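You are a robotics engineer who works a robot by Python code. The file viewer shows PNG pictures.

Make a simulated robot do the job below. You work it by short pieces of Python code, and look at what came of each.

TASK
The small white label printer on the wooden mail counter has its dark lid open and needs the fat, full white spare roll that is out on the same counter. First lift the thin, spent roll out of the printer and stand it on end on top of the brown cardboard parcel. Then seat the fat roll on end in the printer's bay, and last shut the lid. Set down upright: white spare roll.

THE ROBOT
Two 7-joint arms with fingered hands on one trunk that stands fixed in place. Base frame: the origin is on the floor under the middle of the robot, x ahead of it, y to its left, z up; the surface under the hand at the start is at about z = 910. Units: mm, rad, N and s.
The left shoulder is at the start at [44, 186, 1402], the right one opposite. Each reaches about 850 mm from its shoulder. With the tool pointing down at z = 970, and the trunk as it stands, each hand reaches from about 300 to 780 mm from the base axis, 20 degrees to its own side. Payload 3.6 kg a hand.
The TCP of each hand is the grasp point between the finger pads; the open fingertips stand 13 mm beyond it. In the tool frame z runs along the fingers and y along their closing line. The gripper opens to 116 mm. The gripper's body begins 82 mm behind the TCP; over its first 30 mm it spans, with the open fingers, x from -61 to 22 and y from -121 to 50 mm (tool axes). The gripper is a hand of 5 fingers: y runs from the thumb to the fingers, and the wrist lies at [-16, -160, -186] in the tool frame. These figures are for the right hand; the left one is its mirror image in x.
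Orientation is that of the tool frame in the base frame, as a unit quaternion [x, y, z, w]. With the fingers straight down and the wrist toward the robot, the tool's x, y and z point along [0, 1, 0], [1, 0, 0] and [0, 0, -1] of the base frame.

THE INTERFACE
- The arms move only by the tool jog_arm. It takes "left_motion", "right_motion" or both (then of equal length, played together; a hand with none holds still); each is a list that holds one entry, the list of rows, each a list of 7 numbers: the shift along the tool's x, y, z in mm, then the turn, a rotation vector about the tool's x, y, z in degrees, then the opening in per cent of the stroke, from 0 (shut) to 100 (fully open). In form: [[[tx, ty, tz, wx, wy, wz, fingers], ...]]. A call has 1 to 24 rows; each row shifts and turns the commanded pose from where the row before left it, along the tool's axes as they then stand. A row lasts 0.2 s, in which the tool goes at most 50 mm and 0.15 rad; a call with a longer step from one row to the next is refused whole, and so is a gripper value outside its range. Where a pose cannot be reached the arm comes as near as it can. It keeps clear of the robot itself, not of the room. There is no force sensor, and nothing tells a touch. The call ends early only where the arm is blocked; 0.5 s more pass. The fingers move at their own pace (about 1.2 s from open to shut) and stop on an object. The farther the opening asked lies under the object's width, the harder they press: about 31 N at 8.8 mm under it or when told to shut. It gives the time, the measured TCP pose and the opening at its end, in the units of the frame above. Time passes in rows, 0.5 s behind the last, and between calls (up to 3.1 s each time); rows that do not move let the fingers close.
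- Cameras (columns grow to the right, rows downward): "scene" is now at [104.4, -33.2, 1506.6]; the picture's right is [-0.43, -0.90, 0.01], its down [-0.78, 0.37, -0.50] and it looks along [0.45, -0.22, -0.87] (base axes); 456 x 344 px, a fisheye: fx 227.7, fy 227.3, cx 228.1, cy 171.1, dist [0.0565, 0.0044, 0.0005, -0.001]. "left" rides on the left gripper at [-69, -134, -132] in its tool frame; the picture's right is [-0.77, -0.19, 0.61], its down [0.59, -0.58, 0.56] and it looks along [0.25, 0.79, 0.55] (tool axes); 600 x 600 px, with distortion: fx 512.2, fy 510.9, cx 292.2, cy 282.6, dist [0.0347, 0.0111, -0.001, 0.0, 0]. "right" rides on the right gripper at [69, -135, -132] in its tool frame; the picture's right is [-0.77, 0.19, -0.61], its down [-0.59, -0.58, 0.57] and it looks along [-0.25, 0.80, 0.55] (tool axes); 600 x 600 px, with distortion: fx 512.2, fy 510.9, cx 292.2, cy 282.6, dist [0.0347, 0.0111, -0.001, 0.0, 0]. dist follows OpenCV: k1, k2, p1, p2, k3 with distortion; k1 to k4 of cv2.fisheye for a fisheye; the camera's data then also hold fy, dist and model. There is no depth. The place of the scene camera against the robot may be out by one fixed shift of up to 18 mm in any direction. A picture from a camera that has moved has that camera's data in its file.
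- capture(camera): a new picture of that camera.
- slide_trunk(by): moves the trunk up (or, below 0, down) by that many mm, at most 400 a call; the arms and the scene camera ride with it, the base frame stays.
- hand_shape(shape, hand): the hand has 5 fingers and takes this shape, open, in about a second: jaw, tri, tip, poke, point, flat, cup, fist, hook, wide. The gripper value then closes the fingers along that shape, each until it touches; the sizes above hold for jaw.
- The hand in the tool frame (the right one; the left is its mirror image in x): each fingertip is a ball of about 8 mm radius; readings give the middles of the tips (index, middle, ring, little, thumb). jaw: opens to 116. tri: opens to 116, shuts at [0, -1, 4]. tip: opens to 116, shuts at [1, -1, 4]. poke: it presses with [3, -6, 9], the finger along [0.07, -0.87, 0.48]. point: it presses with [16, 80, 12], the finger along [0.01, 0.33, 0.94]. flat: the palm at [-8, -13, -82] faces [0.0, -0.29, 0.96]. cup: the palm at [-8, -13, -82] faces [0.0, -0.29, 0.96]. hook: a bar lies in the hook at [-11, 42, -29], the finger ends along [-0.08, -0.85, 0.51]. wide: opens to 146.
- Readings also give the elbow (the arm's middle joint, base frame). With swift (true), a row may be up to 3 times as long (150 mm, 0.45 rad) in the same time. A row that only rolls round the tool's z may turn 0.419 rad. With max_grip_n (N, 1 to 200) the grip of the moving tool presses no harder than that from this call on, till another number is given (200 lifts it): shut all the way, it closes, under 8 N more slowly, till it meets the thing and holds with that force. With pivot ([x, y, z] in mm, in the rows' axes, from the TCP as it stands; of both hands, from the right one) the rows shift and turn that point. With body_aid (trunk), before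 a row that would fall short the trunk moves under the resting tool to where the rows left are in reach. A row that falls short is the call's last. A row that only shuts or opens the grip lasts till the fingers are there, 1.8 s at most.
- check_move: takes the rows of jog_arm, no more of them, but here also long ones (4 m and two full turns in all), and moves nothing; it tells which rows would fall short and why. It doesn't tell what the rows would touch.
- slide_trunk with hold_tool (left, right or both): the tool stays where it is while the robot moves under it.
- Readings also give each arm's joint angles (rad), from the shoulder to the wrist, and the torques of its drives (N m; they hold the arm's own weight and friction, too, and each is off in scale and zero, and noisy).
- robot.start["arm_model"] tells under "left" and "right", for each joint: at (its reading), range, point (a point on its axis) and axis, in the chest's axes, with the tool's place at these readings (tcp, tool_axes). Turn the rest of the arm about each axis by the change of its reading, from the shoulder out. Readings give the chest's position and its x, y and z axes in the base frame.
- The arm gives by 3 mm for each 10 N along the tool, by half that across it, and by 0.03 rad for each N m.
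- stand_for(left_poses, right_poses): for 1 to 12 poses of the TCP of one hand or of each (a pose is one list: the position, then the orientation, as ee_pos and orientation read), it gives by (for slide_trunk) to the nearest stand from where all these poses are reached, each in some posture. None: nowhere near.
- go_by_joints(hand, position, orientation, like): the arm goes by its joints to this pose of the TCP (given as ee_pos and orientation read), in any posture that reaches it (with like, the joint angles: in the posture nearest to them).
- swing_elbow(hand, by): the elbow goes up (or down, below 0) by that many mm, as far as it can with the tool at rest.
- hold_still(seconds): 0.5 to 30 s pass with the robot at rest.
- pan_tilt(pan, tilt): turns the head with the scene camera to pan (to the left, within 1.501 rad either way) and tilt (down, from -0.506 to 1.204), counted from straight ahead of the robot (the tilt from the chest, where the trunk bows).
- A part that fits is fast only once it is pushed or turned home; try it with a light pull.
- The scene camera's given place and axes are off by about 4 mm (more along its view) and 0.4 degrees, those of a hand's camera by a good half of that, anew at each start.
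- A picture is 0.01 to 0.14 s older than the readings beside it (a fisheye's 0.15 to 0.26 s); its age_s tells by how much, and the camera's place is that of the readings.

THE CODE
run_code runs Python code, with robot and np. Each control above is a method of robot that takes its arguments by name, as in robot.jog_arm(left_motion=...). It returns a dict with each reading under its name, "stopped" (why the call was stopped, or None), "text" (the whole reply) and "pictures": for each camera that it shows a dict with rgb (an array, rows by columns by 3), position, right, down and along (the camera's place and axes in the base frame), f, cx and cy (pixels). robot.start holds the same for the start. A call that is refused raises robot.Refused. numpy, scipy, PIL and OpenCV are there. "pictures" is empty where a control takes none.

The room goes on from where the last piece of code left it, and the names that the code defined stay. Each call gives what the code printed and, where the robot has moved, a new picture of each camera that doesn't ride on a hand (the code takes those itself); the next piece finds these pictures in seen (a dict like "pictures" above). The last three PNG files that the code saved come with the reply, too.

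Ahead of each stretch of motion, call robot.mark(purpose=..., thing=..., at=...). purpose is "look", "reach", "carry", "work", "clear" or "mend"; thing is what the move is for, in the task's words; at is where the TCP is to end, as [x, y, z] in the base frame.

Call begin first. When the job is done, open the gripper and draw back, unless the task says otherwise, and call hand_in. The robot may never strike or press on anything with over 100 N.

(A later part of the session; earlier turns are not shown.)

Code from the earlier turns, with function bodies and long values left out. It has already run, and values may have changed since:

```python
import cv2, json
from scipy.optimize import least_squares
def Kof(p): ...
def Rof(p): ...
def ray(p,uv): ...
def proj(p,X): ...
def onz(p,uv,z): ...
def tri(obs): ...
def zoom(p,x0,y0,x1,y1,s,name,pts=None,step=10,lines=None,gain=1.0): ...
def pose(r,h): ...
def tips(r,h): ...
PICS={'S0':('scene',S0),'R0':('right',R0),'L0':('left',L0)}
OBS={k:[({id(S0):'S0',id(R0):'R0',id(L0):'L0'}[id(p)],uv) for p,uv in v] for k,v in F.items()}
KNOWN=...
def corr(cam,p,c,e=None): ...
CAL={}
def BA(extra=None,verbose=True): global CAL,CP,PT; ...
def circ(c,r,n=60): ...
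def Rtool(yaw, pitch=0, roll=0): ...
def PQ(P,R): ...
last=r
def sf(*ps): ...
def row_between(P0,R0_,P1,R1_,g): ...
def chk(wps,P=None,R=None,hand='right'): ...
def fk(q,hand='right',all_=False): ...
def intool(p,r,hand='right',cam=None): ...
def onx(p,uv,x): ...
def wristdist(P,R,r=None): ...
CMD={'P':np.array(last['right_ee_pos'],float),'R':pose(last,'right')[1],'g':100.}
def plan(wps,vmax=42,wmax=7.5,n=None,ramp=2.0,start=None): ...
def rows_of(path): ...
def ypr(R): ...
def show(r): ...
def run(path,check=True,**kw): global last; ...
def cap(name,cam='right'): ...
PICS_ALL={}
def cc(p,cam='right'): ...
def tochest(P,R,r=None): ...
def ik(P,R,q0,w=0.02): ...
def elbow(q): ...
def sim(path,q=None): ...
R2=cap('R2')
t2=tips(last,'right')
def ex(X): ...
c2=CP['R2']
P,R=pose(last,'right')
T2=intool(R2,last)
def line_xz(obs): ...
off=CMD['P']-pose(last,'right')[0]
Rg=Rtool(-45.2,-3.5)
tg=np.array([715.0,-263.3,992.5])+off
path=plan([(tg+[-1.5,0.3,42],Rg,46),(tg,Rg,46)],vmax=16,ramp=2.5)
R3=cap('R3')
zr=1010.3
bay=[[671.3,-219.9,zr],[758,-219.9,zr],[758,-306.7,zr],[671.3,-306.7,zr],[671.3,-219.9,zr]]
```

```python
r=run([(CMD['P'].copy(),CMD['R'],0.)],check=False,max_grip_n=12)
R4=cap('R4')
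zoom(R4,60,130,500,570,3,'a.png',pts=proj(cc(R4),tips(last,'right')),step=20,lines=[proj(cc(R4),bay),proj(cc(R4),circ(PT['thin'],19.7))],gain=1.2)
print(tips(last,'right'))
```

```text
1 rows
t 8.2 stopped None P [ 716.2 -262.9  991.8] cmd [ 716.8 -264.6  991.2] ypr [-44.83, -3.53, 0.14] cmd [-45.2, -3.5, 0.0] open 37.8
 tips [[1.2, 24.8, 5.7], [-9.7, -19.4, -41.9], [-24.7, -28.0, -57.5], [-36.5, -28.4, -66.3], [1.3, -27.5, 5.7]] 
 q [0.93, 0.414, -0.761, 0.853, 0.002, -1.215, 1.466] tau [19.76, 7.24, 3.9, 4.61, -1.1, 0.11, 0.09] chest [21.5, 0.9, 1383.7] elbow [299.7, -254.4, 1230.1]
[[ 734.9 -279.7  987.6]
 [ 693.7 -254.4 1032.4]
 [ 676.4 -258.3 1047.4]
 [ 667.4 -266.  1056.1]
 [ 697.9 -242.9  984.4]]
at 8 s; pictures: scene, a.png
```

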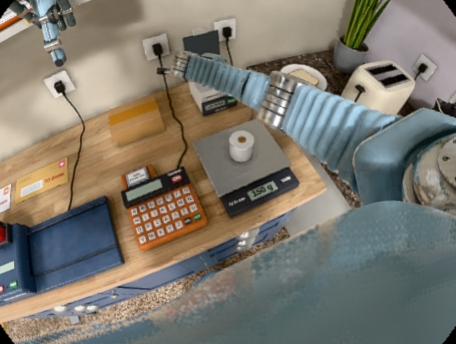

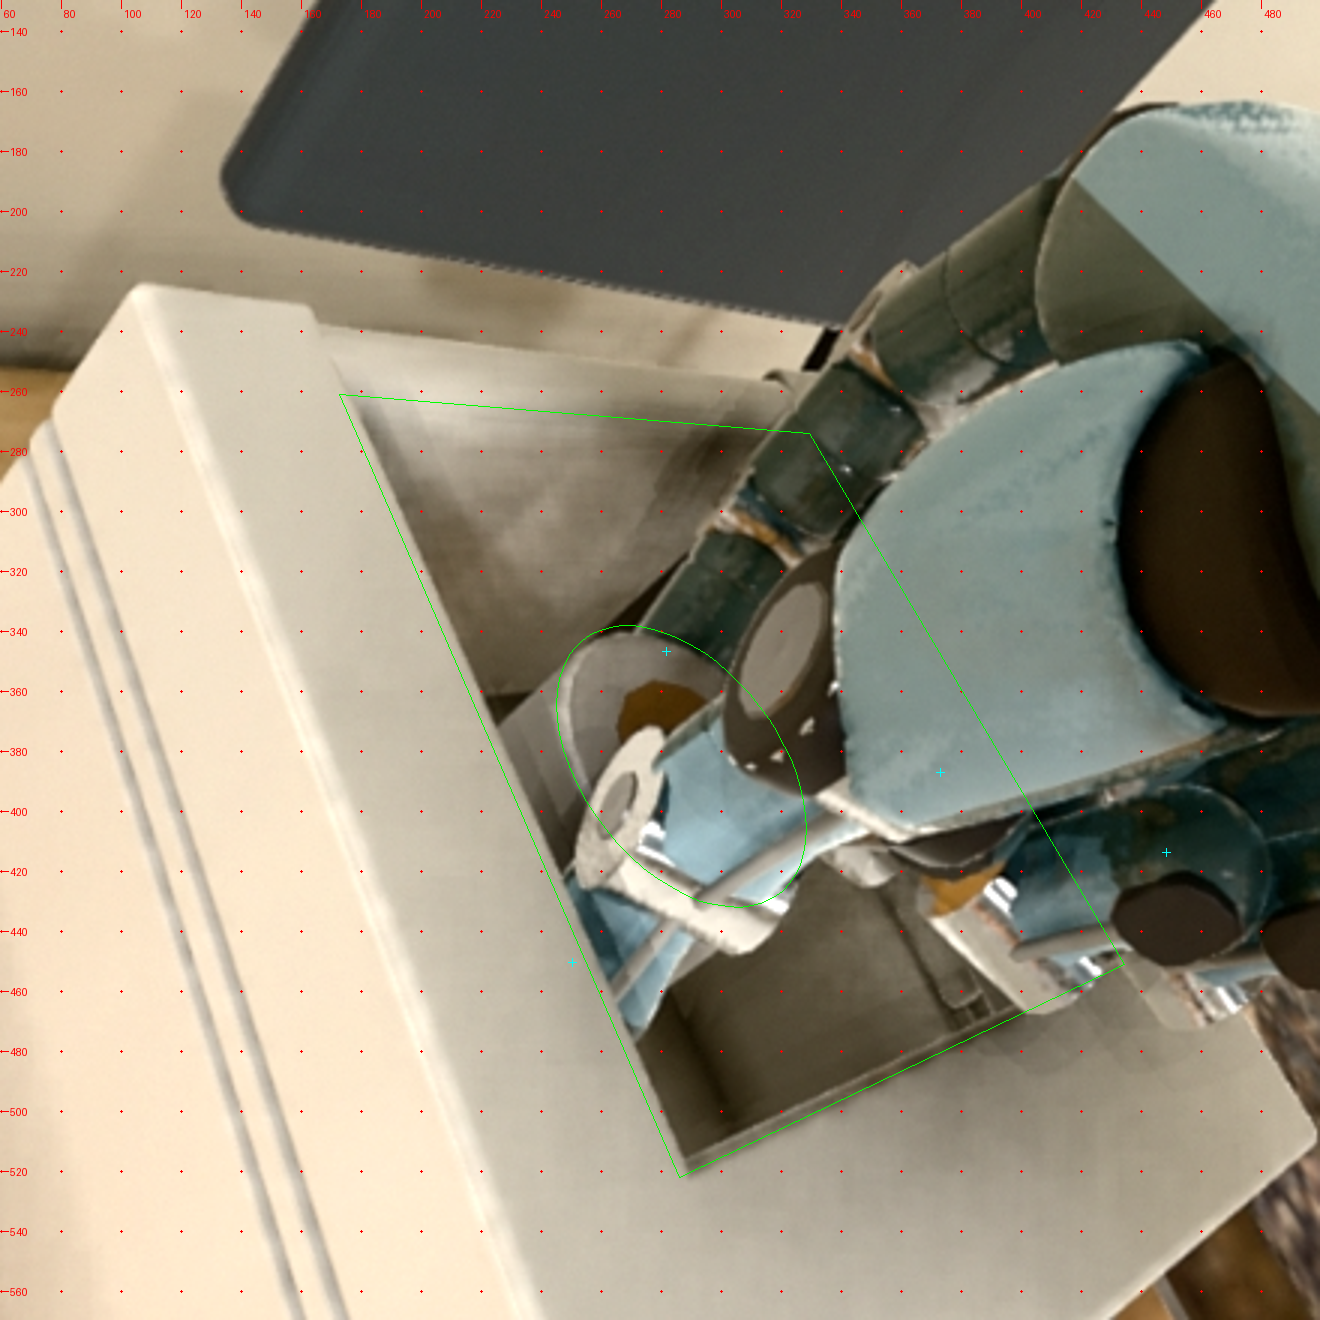

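```python
robot.mark(purpose='carry',thing='thin spent roll',at=[697,12,1034])
P0=CMD['P'].copy()
path=plan([(P0+[-1,0,40],Rg,0),(P0+[-4,3,82],Rg,0),([700,-190,1092],Rtool(-35,-3.5),0),([697,-60,1085],Rtool(-5,-3.5),0),([697,10,1058],Rtool(8,-3.5),0)],vmax=30,ramp=3)
print(len(path)); 
r=run(path)
R5=cap('R5'); L5=cap('L5','left'); S5=seen['scene']
par=[PT[k] for k in ['parFL','parBL','parBR','parFR','parFL']]
zoom(R5,0,0,600,600,2,'a.png',pts=proj(cc(R5),tips(last,'right')),step=50,lines=[proj(cc(R5),par)])
zoom(L5,0,0,600,600,2,'b.png',pts=proj(cc(L5,'left'),tips(last,'right')),step=50,lines=[proj(cc(L5,'left'),par)])
```

```text
16
16 rows
t 12.1 stopped None P [ 694.    12.6 1058.1] cmd [ 697.   10. 1058.] ypr [8.28, -3.49, -0.01] cmd [8.0, -3.5, -0.0] open 35.8
 tips [[0.7, 25.1, 5.0], [-10.2, -21.7, -45.5], [-24.6, -25.5, -65.0], [-37.6, -26.9, -72.2], [0.8, -28.2, 3.6]] 
 q [0.988, 0.375, -0.897, 1.255, 0.286, -0.995, 0.93] tau [19.49, 4.62, 7.1, 4.64, -0.88, 0.92, 0.12] chest [22.3, 0.5, 1385.8] elbow [309.8, -236.9, 1236.3]
at 12 s; pictures: scene, a.png, b.png
```

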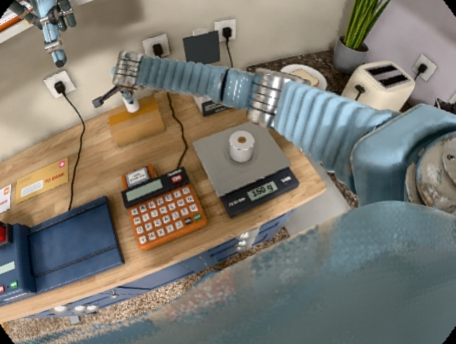

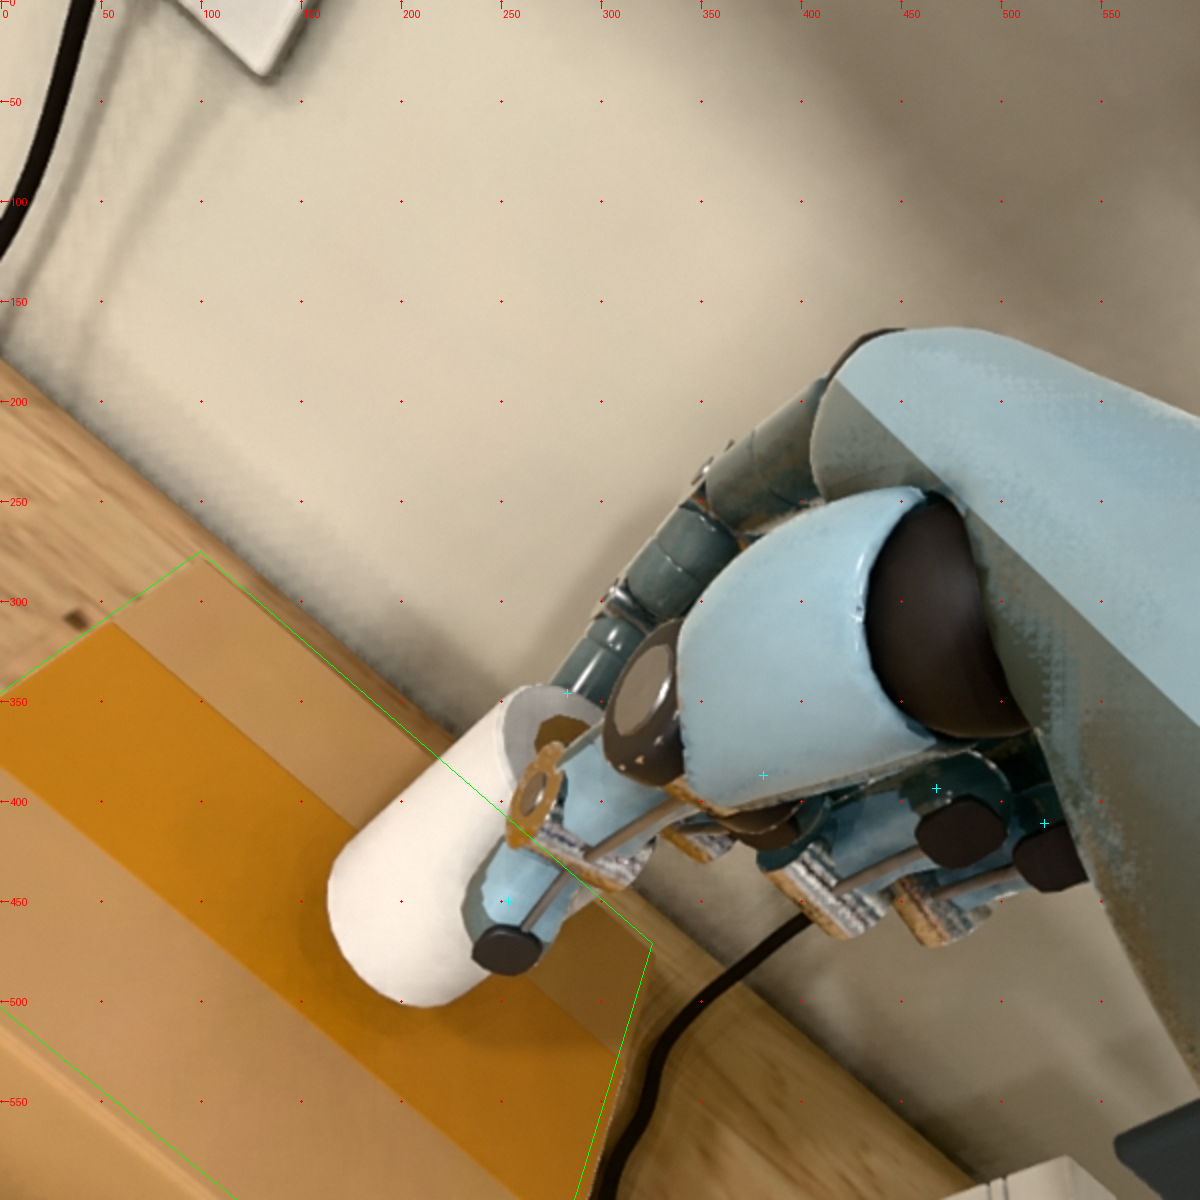

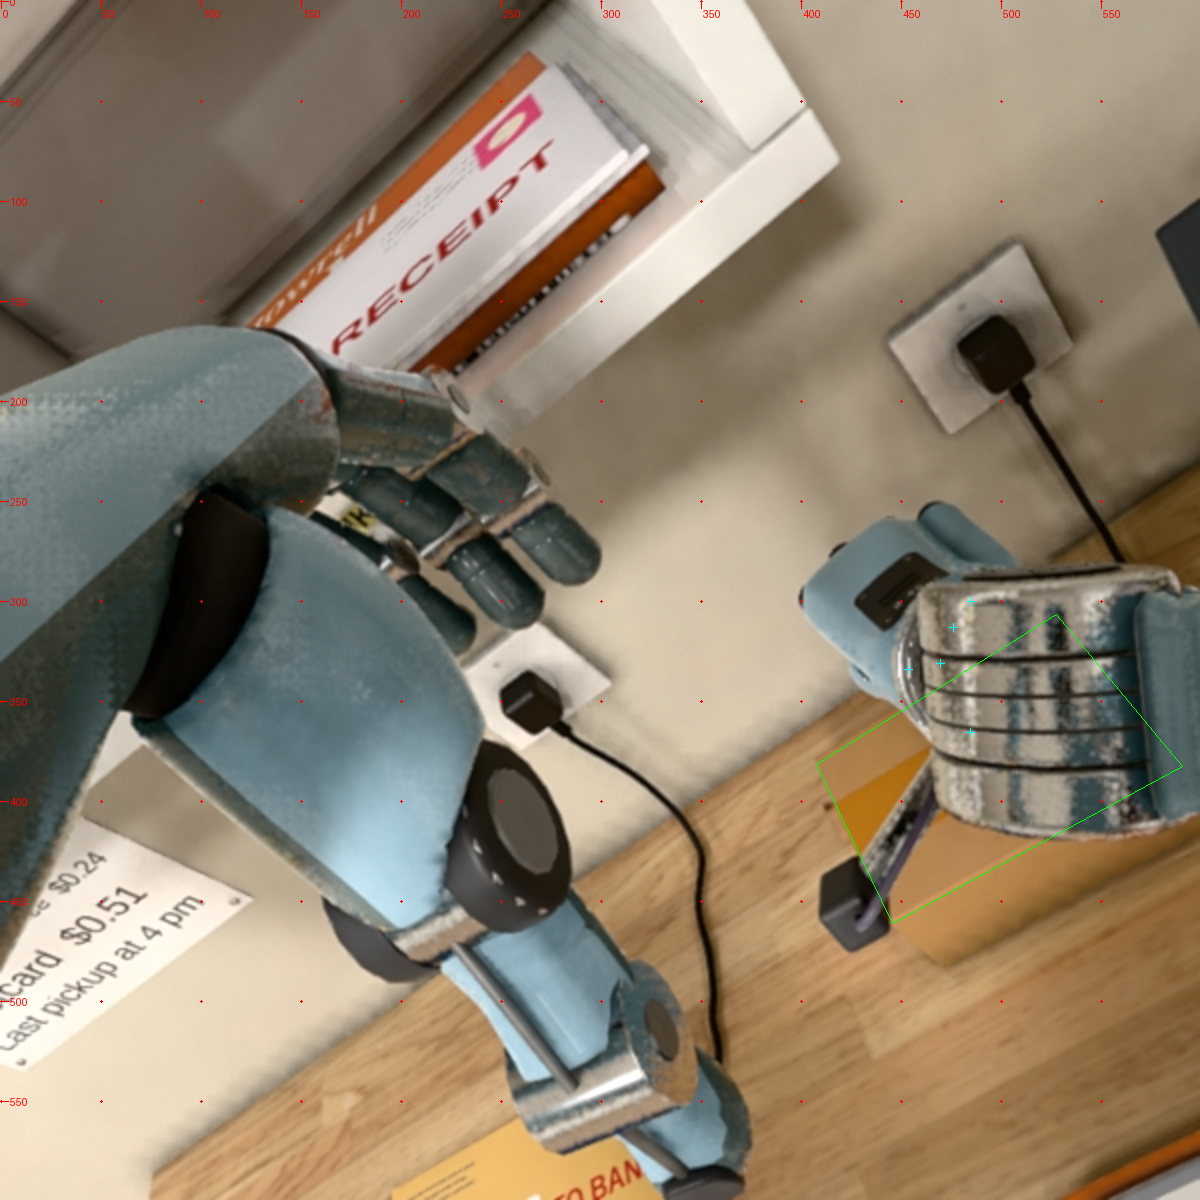

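```python
PICS['R5']=('right',R5)
OBS['tapeBL'].append(('R5',(55.5,311))); OBS['knot'].append(('R5',(38,309.5))); OBS['tapeBR'].append(('R5',(309,528)))
OBS['parBL'].append(('R5',(100,278)))
BA(ex,verbose=False)
for k in ['tapeBL','tapeBR','knot','parBL','parFR','thin','bayFL','bayFR']: print(k,PT[k],[round(float(np.linalg.norm(proj(CP[n],PT[k])[0]-uv)),1) for n,uv in OBS[k]])
print(CAL)
P,R=pose(last,'right')
Pg,Rg_=pose(PICS_ALL['R4'][2],'right')
top_t=Rg_.T@(np.array([715.0,-262.8,995.7])-Pg)
top=P+R@top_t; print(top)
c5=cc(R5)
zoom(R5,140,310,340,520,6,'a.png',step=20,lines=[proj(c5,circ(top,19.7)),proj(c5,circ(top-[0,0,58.7],19.7))])
zoom(S5,100,70,170,150,12,'b.png',lines=[proj(cc(S5,'scene'),circ(top-[0,0,58.7],19.7))])
```

```text
tapeBL [724.4 103.2 979.1] [0.1, 0.4, 0.1]
tapeBR [719.9 -63.7 979. ] [0.3, 0.6, 0.4]
knot [773.7 124.8 913.9] [0.5, 0.6, 0.4]
parBL [760.5 103.  979.1] [1.4, 0.0, 0.3]
parFR [637.5 -60.7 979.1] [0.2, 0.1]
thin [ 715.3 -264.   995.4] [0.3, 0.2, 0.2]
bayFL [ 671.4 -220.6 1009.9] [0.1, 0.5]
bayFR [ 671.9 -307.4 1010.6] [0.5, 0.7, 0.7]
{'scene': array([  3.6,  -7. , -16.6,   0.2,  -0. ,   0.1]), 'right': array([ 0.4, -1.3,  3. , -0.1, -0. ,  0. ]), 'left': array([ 0.5, -0.7, -0.3,  0. , -0.1, -0.1])}
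[ 693.2   11.7 1062. ]
at 12 s; pictures: a.png, b.png
```

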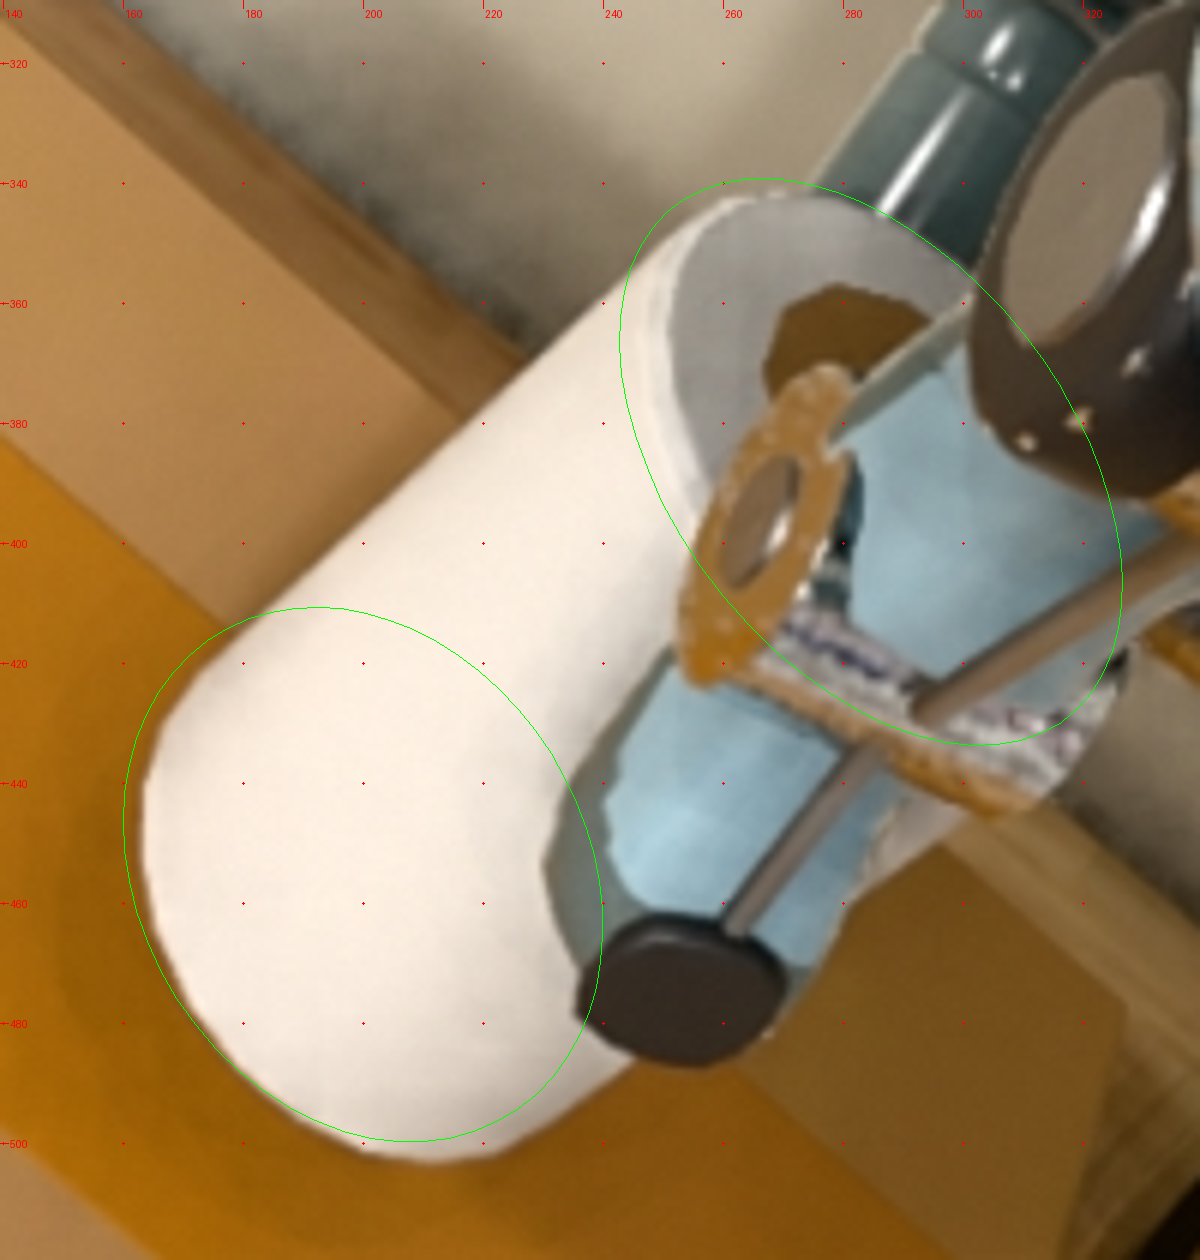

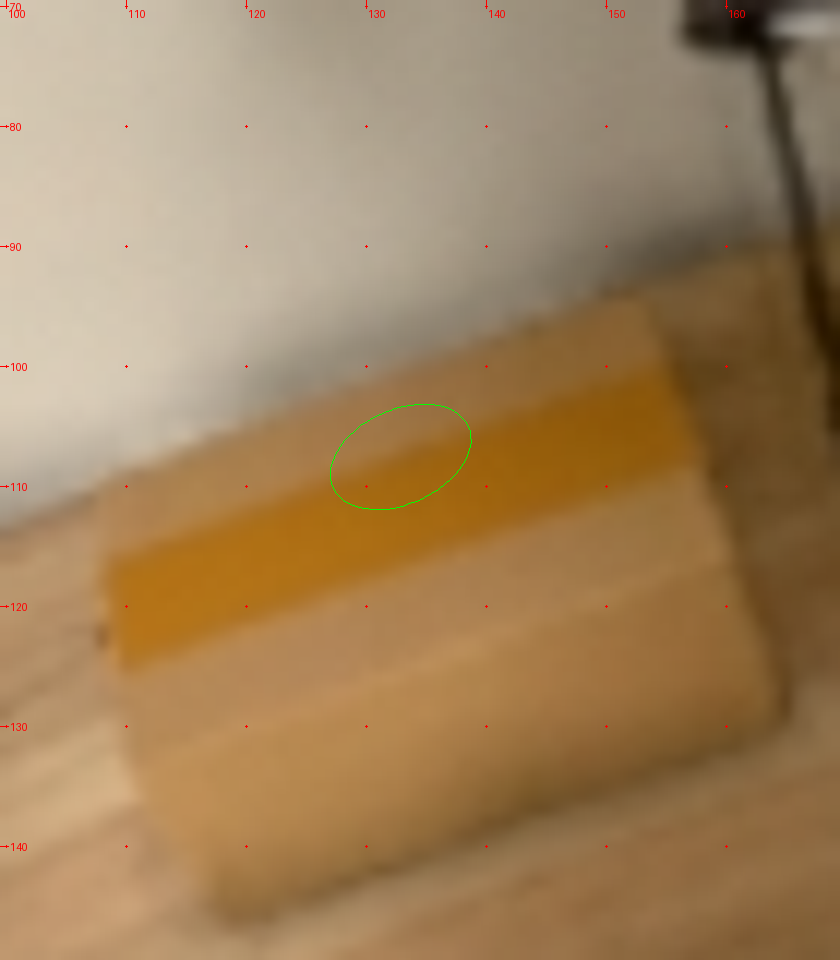

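```python
path=plan([(CMD['P']+[0,0,-24.8],CMD['R'],0)],vmax=9,ramp=2)
r=run(path)
R6=cap('R6'); S6=cap('S6','scene')
P,R=pose(last,'right'); top=P+R@top_t; print(top, top[2]-58.7)
c6=cc(R6)
zoom(R6,100,290,380,540,4,'a.png',step=20,lines=[proj(c6,circ(top,19.7)),proj(c6,circ([top[0],top[1],979.1],19.7)),proj(c6,[PT['tapeBL'],PT['tapeBR'],PT['tapeFR'],PT['tapeFL']])])
zoom(S6,100,70,170,150,12,'b.png',lines=[proj(cc(S6,'scene'),circ([top[0],top[1],979.1],19.7))])
```

```text
5 rows
t 13.3 stopped None P [ 695.2   12.5 1036.2] cmd [ 697.    10.  1033.2] ypr [8.11, -3.65, -0.02] cmd [8.0, -3.5, -0.0] open 36.2
 tips [[0.7, 25.1, 5.0], [-10.2, -22.4, -45.9], [-24.6, -25.5, -65.0], [-37.6, -26.9, -72.2], [0.8, -28.2, 3.6]] 
 q [0.962, 0.351, -0.904, 1.203, 0.25, -0.941, 0.941] tau [16.86, 3.55, 5.15, 2.87, -0.6, 0.53, 0.11] chest [21.5, 1.5, 1384.8] elbow [304.3, -229.5, 1227.6]
[ 694.4   11.6 1040.1] 981.4001834254859
at 13 s; pictures: scene, a.png, b.png
```

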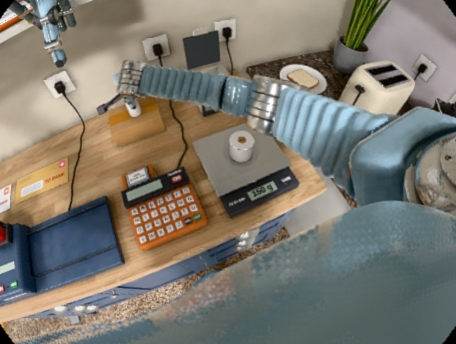

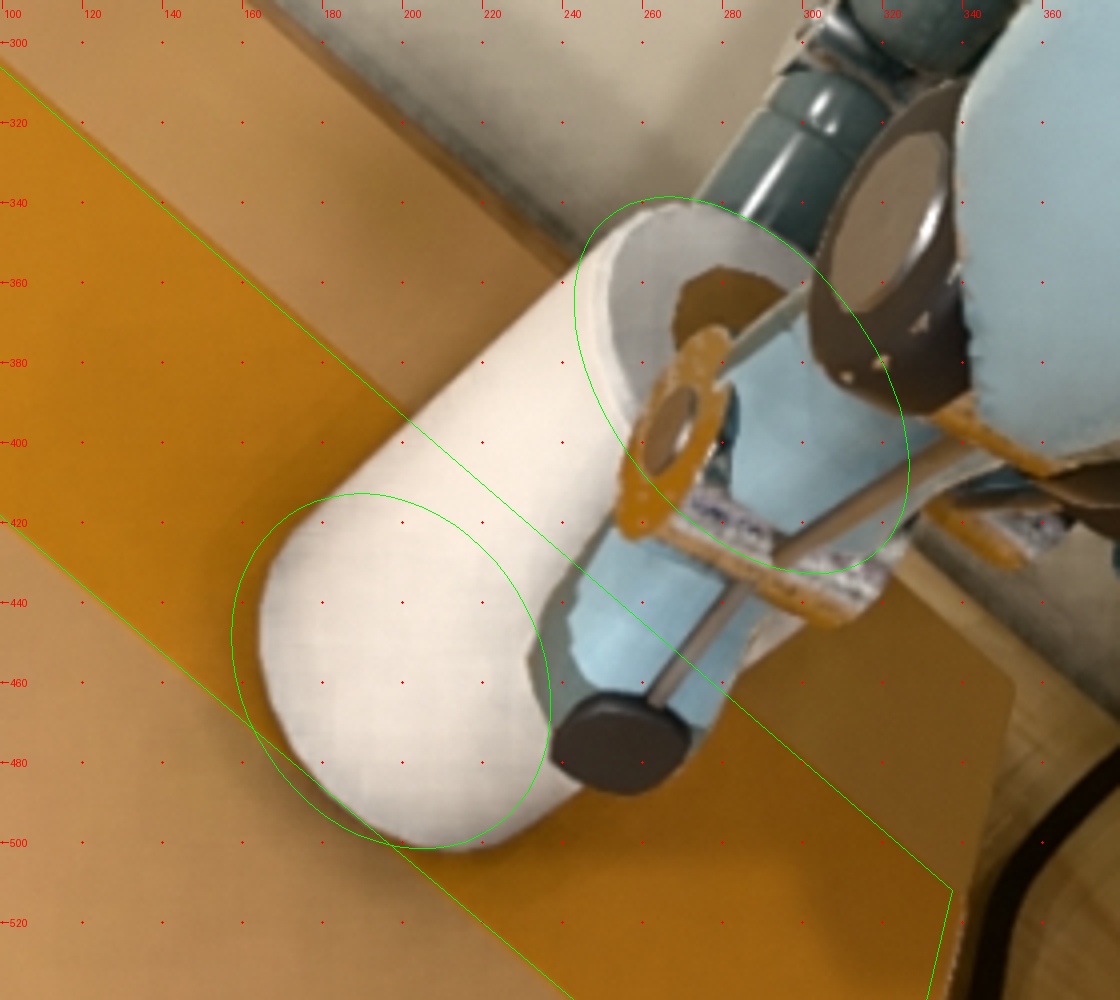

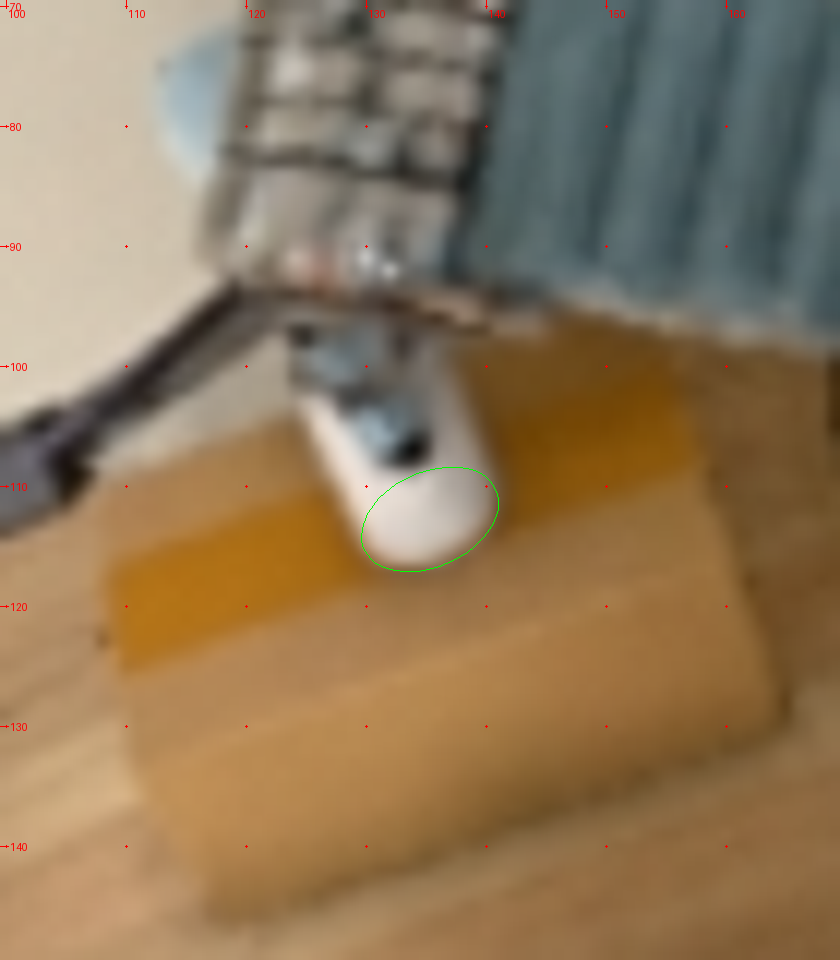

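```python
robot.mark(purpose='clear',thing='thin spent roll',at=[693,10,1075])
r=run([(CMD['P'].copy(),CMD['R'],58.)],check=False)
p=cap('R7'); zoom(p,100,290,380,540,3,'b.png',step=20)
P0=CMD['P'].copy()
path=plan([(P0+[-1,0,28],CMD['R'],60),(P0+[-25,-12,58],Rtool(4,-3.5),64),([560,-120,1098],Rtool(-20,-3.5),74),([424,-232,1076],Rtool(-45,-3.5),78)],vmax=40,ramp=3)
print(len(path)); sim(path); print(robot.check_move(right_motion=[rows_of(path)])['text'])
```

```text
1 rows
t 14.8 stopped None P [ 695.8   12.5 1035.6] cmd [ 697.    10.  1033.2] ypr [8.11, -3.49, -0.0] cmd [8.0, -3.5, -0.0] open 67.8
 tips [[0.5, 42.4, 3.4], [-9.5, -21.0, -40.8], [-25.3, -27.1, -53.3], [-37.2, -30.5, -61.2], [0.8, -42.7, 5.3]] 
 q [0.96, 0.349, -0.904, 1.197, 0.25, -0.939, 0.941] tau [19.78, 4.11, 6.14, 4.75, -0.78, 0.88, 0.06] chest [22.1, 0.9, 1384.5] elbow [306.4, -230.2, 1227.5]
14
[ 697.    10.  1039.4] [0.97, 0.35, -0.9, 1.2, 0.27, -0.96, 0.93] 0.0 [ 306.2 -231.5 1231. ]
[ 696.2   10.  1058.1] [0.99, 0.37, -0.89, 1.25, 0.3, -1.0, 0.92] 0.0 [ 309.4 -235.7 1237.7]
[ 682.7    3.9 1084.5] [0.98, 0.41, -0.87, 1.38, 0.29, -1.13, 0.96] 0.0 [ 309.3 -246.8 1241.3]
[ 653.9  -16.2 1093.6] [0.93, 0.45, -0.85, 1.55, 0.22, -1.3, 1.06] 0.0 [ 299.3 -264.2 1231.8]
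[ 628.1  -43.2 1095.9] [0.87, 0.5, -0.84, 1.69, 0.17, -1.44, 1.14] 0.0 [ 287.4 -281.7 1222.2]
[ 604.   -71.8 1097.2] [0.82, 0.54, -0.82, 1.81, 0.14, -1.56, 1.2] 0.0 [ 274.6 -299.1 1214.5]
[ 579.5 -100.1 1097.9] [0.76, 0.58, -0.81, 1.92, 0.11, -1.66, 1.25] 0.0 [ 261.  -315.2 1207.6]
[ 553.  -126.5 1097.9] [0.71, 0.62, -0.79, 2.02, 0.07, -1.77, 1.31] 0.0 [ 247.1 -328.5 1200.8]
[ 525.2 -151.5 1096.1] [0.65, 0.65, -0.78, 2.11, 0.04, -1.88, 1.36] 0.0 [ 232.  -340.4 1193.8]
[ 496.8 -175.6 1092.2] [0.59, 0.67, -0.77, 2.19, -0.0, -1.97, 1.41] 0.0 [ 215.5 -351.4 1186.8]
[ 468.  -198.8 1086.6] [0.37, 0.5, -0.57, 2.26, -0.27, -2.01, 1.17] 0.0 [ 162.8 -318.7 1129.9]
[ 443.7 -217.5 1081. ] [0.25, 0.41, -0.49, 2.31, -0.43, -2.01, 1.06] 0.0 [ 127.5 -298.8 1106. ]
[ 428.9 -228.4 1077.3] [0.19, 0.38, -0.46, 2.34, -0.49, -2.01, 1.03] 0.0 [ 109.6 -292.1 1097.8]
[ 424. -232. 1076.] [0.18, 0.37, -0.46, 2.35, -0.51, -2.01, 1.03] 0.0 [ 103.8 -290.4 1095.7]
every row is in reach
right fingertips at the last pose, as now bent (base frame): [[453.0, -262.0, 1074.0], [399.0, -222.0, 1115.0], [384.0, -228.0, 1127.0], [373.0, -234.0, 1135.0], [393.0, -201.0, 1068.0]]
at 15 s; pictures: scene, b.png
```

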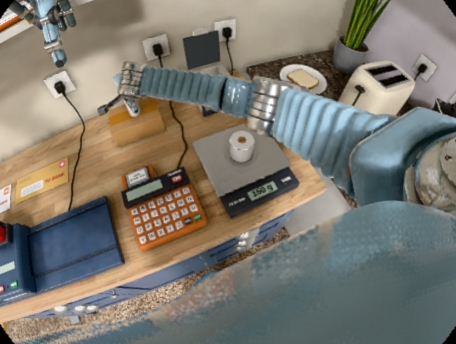

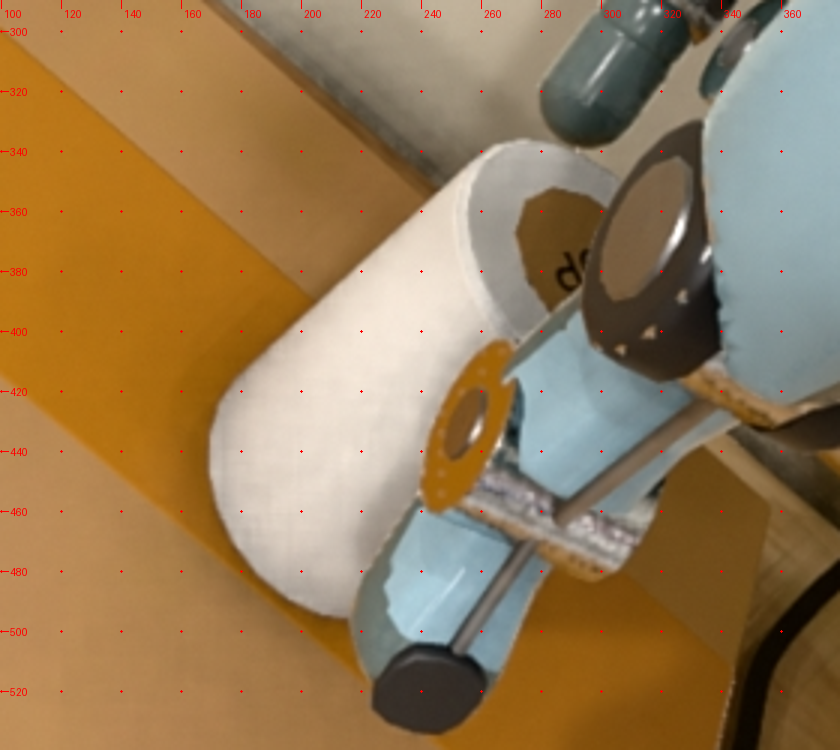

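```python
path=plan([(P0+[-1,0,28],CMD['R'],60),(P0+[-25,-12,58],Rtool(5,-3.5),64),([560,-120,1096],Rtool(-8,-3.5),74),([426,-233,1070],Rtool(-20,-3.5),78)],vmax=40,ramp=3)
q=sim(path)
if abs(q[5])<1.95:
    robot.mark(purpose='reach',thing='fat white spare roll',at=[424,-232,1005])
    r=run(path)
    R8=cap('R8'); S8=cap('S8','scene')
    zoom(R8,0,0,600,600,2,'a.png',step=50,pts=proj(cc(R8),tips(last,'right')),lines=[proj(cc(R8),circ([424,-232,1010],33))])
    zoom(S8,90,10,310,230,5,'b.png')
```

```text
[ 697.    10.  1039.4] [0.97, 0.35, -0.9, 1.2, 0.27, -0.96, 0.93] 0.0 [ 306.2 -231.5 1231. ]
[ 696.2   10.  1058.1] [0.99, 0.37, -0.89, 1.25, 0.3, -1.0, 0.92] 0.0 [ 309.4 -235.7 1237.7]
[ 682.9    4.  1084.6] [0.98, 0.41, -0.87, 1.38, 0.3, -1.12, 0.95] 0.0 [ 309.2 -248.2 1241.7]
[ 653.8  -16.2 1092.9] [0.93, 0.47, -0.85, 1.56, 0.26, -1.26, 1.02] 0.0 [ 297.8 -271.3 1232.9]
[ 628.1  -43.2 1094.6] [0.86, 0.54, -0.84, 1.71, 0.23, -1.35, 1.07] 0.0 [ 283.2 -295.9 1224.6]
[ 603.9  -71.7 1095.5] [0.8, 0.61, -0.82, 1.84, 0.21, -1.42, 1.11] 0.0 [ 267.  -319.9 1218.8]
[ 579.4 -100.  1095.9] [0.73, 0.68, -0.79, 1.96, 0.2, -1.49, 1.15] 0.0 [ 249.  -342.8 1214.7]
[ 553.1 -126.5 1095.9] [0.66, 0.74, -0.77, 2.08, 0.18, -1.55, 1.19] 0.0 [ 229.5 -363.8 1211.6]
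[ 525.5 -151.6 1093.6] [0.59, 0.8, -0.75, 2.19, 0.16, -1.59, 1.23] 0.0 [ 207.3 -383.9 1209.7]
[ 497.5 -175.9 1088.9] [0.5, 0.87, -0.73, 2.28, 0.14, -1.63, 1.27] 0.0 [ 182.5 -402.9 1209. ]
[ 469.2 -199.4 1082.3] [0.41, 0.93, -0.71, 2.37, 0.1, -1.64, 1.32] 0.0 [ 155.2 -420.6 1210.3]
[ 445.3 -218.3 1075.7] [0.33, 0.98, -0.69, 2.43, 0.07, -1.65, 1.36] 0.0 [ 130.9 -434.4 1213.6]
[ 430.8 -229.4 1071.5] [0.27, 1.01, -0.69, 2.46, 0.05, -1.64, 1.39] 0.0 [ 115.8 -442.1 1216.6]
[ 426. -233. 1070.] [0.26, 1.03, -0.68, 2.48, 0.04, -1.64, 1.4] 0.0 [ 110.7 -444.6 1217.9]
14 rows
t 18.0 stopped None P [ 424.3 -233.1 1070.8] cmd [ 426. -233. 1070.] ypr [-19.8, -3.66, 0.23] cmd [-20.0, -3.5, 0.0] open 93.5
 tips [[-0.4, 53.3, 5.5], [-9.5, -21.0, -40.8], [-26.0, -27.2, -52.2], [-37.5, -29.6, -60.0], [-0.6, -53.5, 5.0]] 
 q [0.26, 1.045, -0.717, 2.473, 0.012, -1.618, 1.438] tau [8.88, 7.89, 5.66, 3.98, -1.43, 0.15, 0.05] chest [21.9, 0.5, 1384.5] elbow [108.0, -449.3, 1224.5]
at 18 s; pictures: scene, a.png, b.png
```

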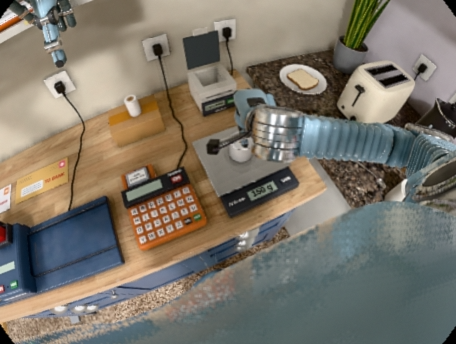

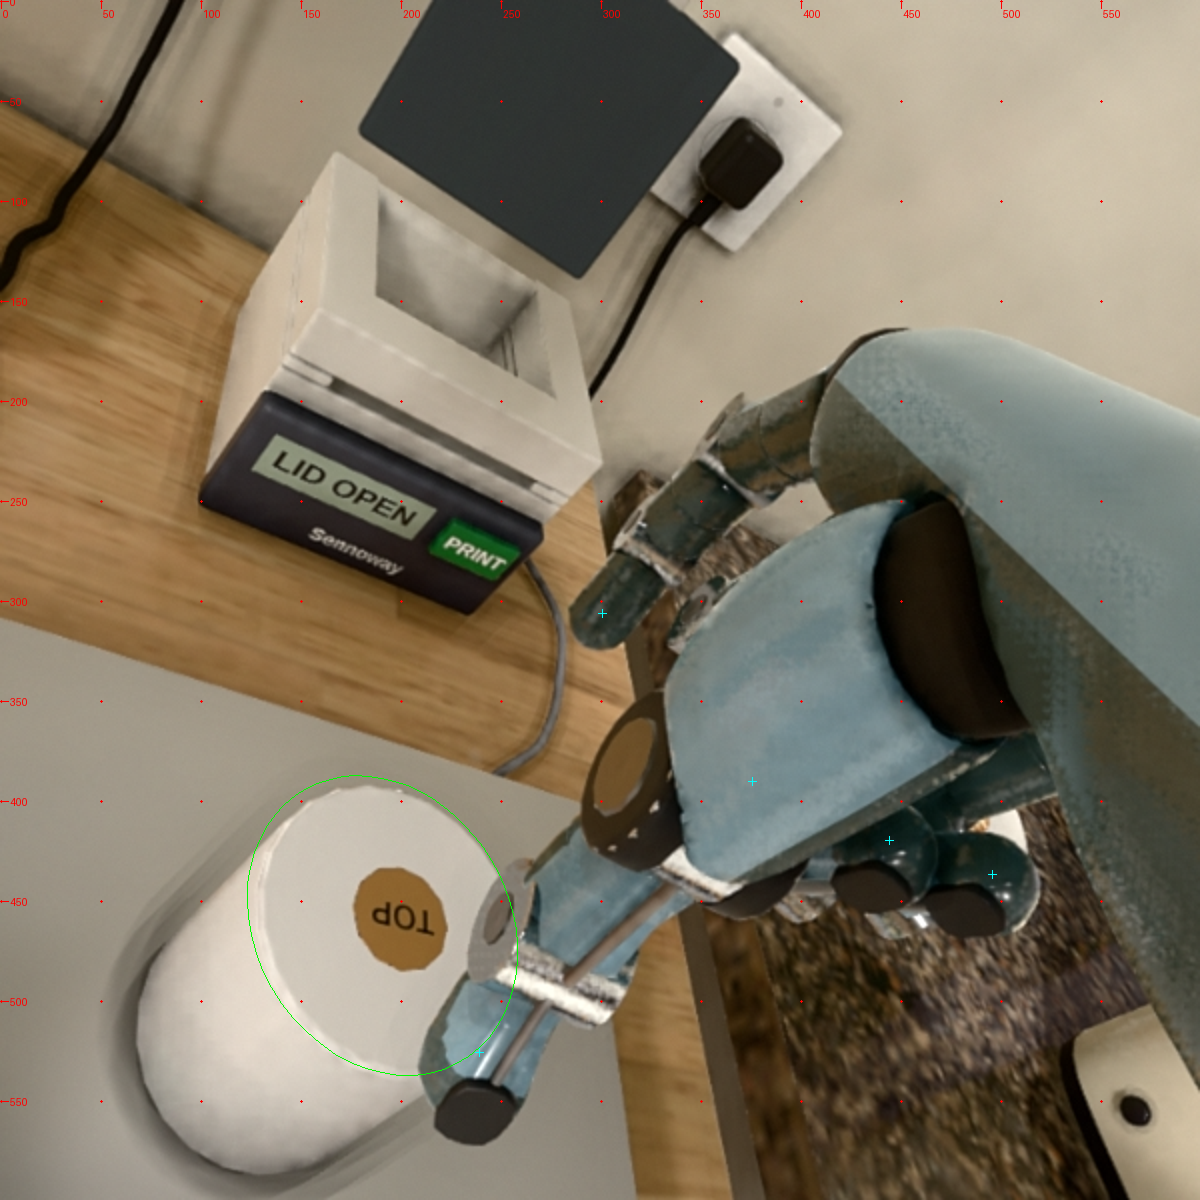

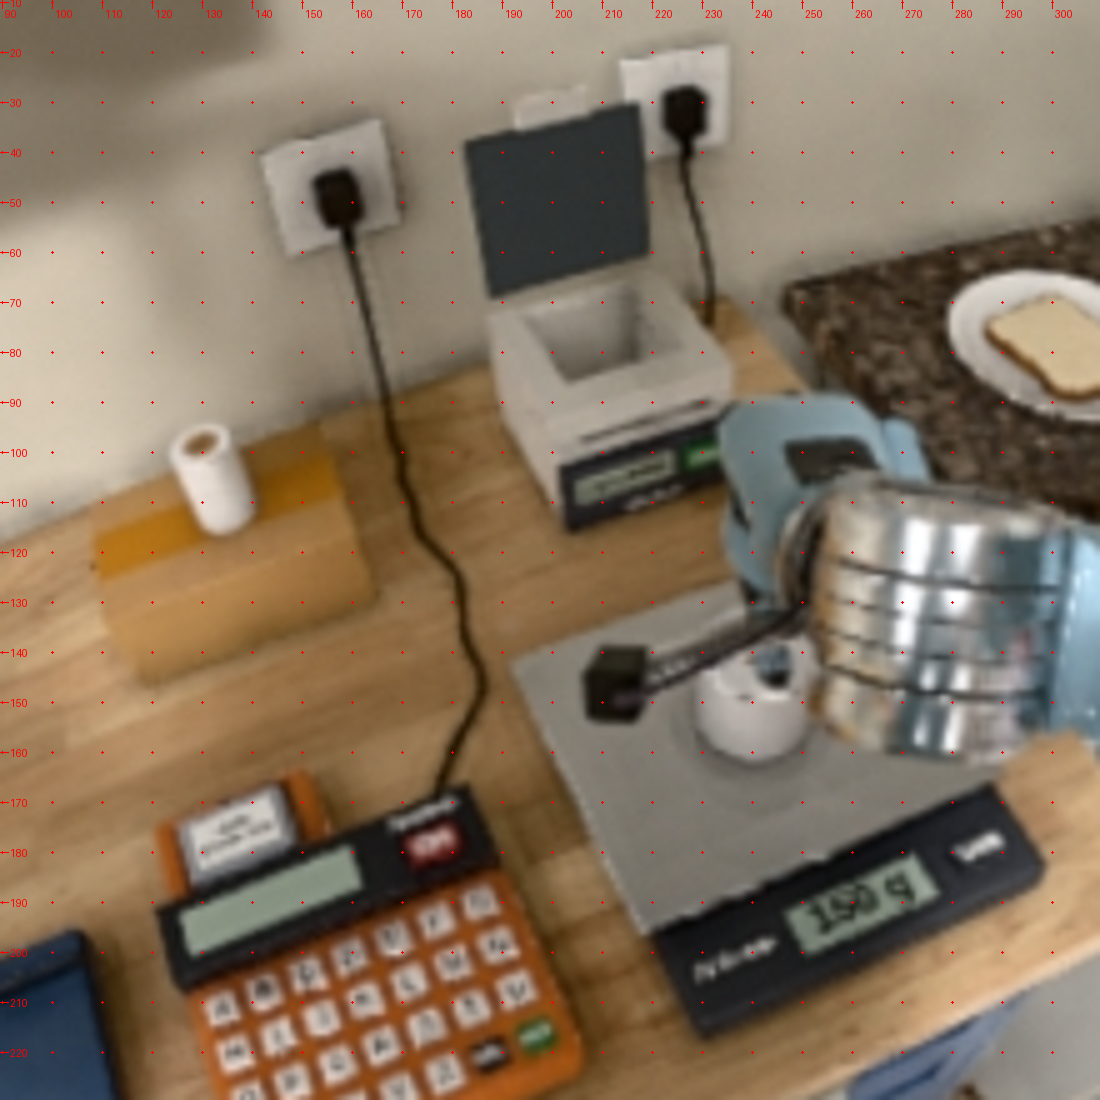

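```python
def core_contour(p,c,rad=45):
    a=p['rgb'].astype(float); m=((a[...,0]-a[...,2])/(a.sum(2)+1)*3)
    x0,y0=int(c[0]-rad),int(c[1]-rad); sub=cv2.resize(m[y0:y0+2*rad,x0:x0+2*rad].astype(np.float32),None,fx=4,fy=4,interpolation=cv2.INTER_CUBIC)
    d=a[y0:y0+2*rad,x0:x0+2*rad,2].astype(np.float32); d=cv2.resize(d,None,fx=4,fy=4,interpolation=cv2.INTER_CUBIC)
    hi=np.median(d[(sub<0.15)&(d>130)]); lo=np.median(d[sub>0.7])
    b=(d<(hi+lo)/2).astype(np.uint8)
    cs,_=cv2.findContours(b,cv2.RETR_LIST,cv2.CHAIN_APPROX_NONE)
    cs=[k for k in cs if cv2.pointPolygonTest(k,(rad*4.,rad*4.),False)>0 and 10000<cv2.contourArea(k)<45000]
    k=min(cs,key=cv2.contourArea)[:,0].astype(float); return (k+.5)/4-.5+[x0,y0]
def fitc(c,k,z):
    X=np.array([onz(c,uv,z) for uv in k[::6]])[:,:2]
    s=least_squares(lambda x:np.linalg.norm(X-x[:2],axis=1)-x[2],[*X.mean(0),12]); return s.x
k2=core_contour(R2,(186.7,435.3),34); k8=core_contour(R8,(199.5,458.5),34)
print(fitc(CP['R2'],k2,PT['thin'][2]).round(2).tolist())
for z in [1000,1005,1010,1015]: print(z,fitc(cc(R8),k8,z).round(2).tolist(),onz(CP['S0'],(241.3,139.3),z))
zoom(R8,50,370,290,600,5,'a.png',step=10,lines=[k8])
zoom(R8,90,0,430,320,4,'b.png',step=20)
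```

```text
[715.38, -264.35, 11.62]
1000 [429.02, -240.13, 12.11] [ 431.1 -237.3 1000. ]
1005 [426.09, -237.09, 11.8] [ 427.8 -235.3 1005. ]
1010 [423.16, -234.05, 11.48] [ 424.5 -233.3 1010. ]
1015 [420.23, -231.01, 11.17] [ 421.2 -231.3 1015. ]
at 18 s; pictures: a.png, b.png
```

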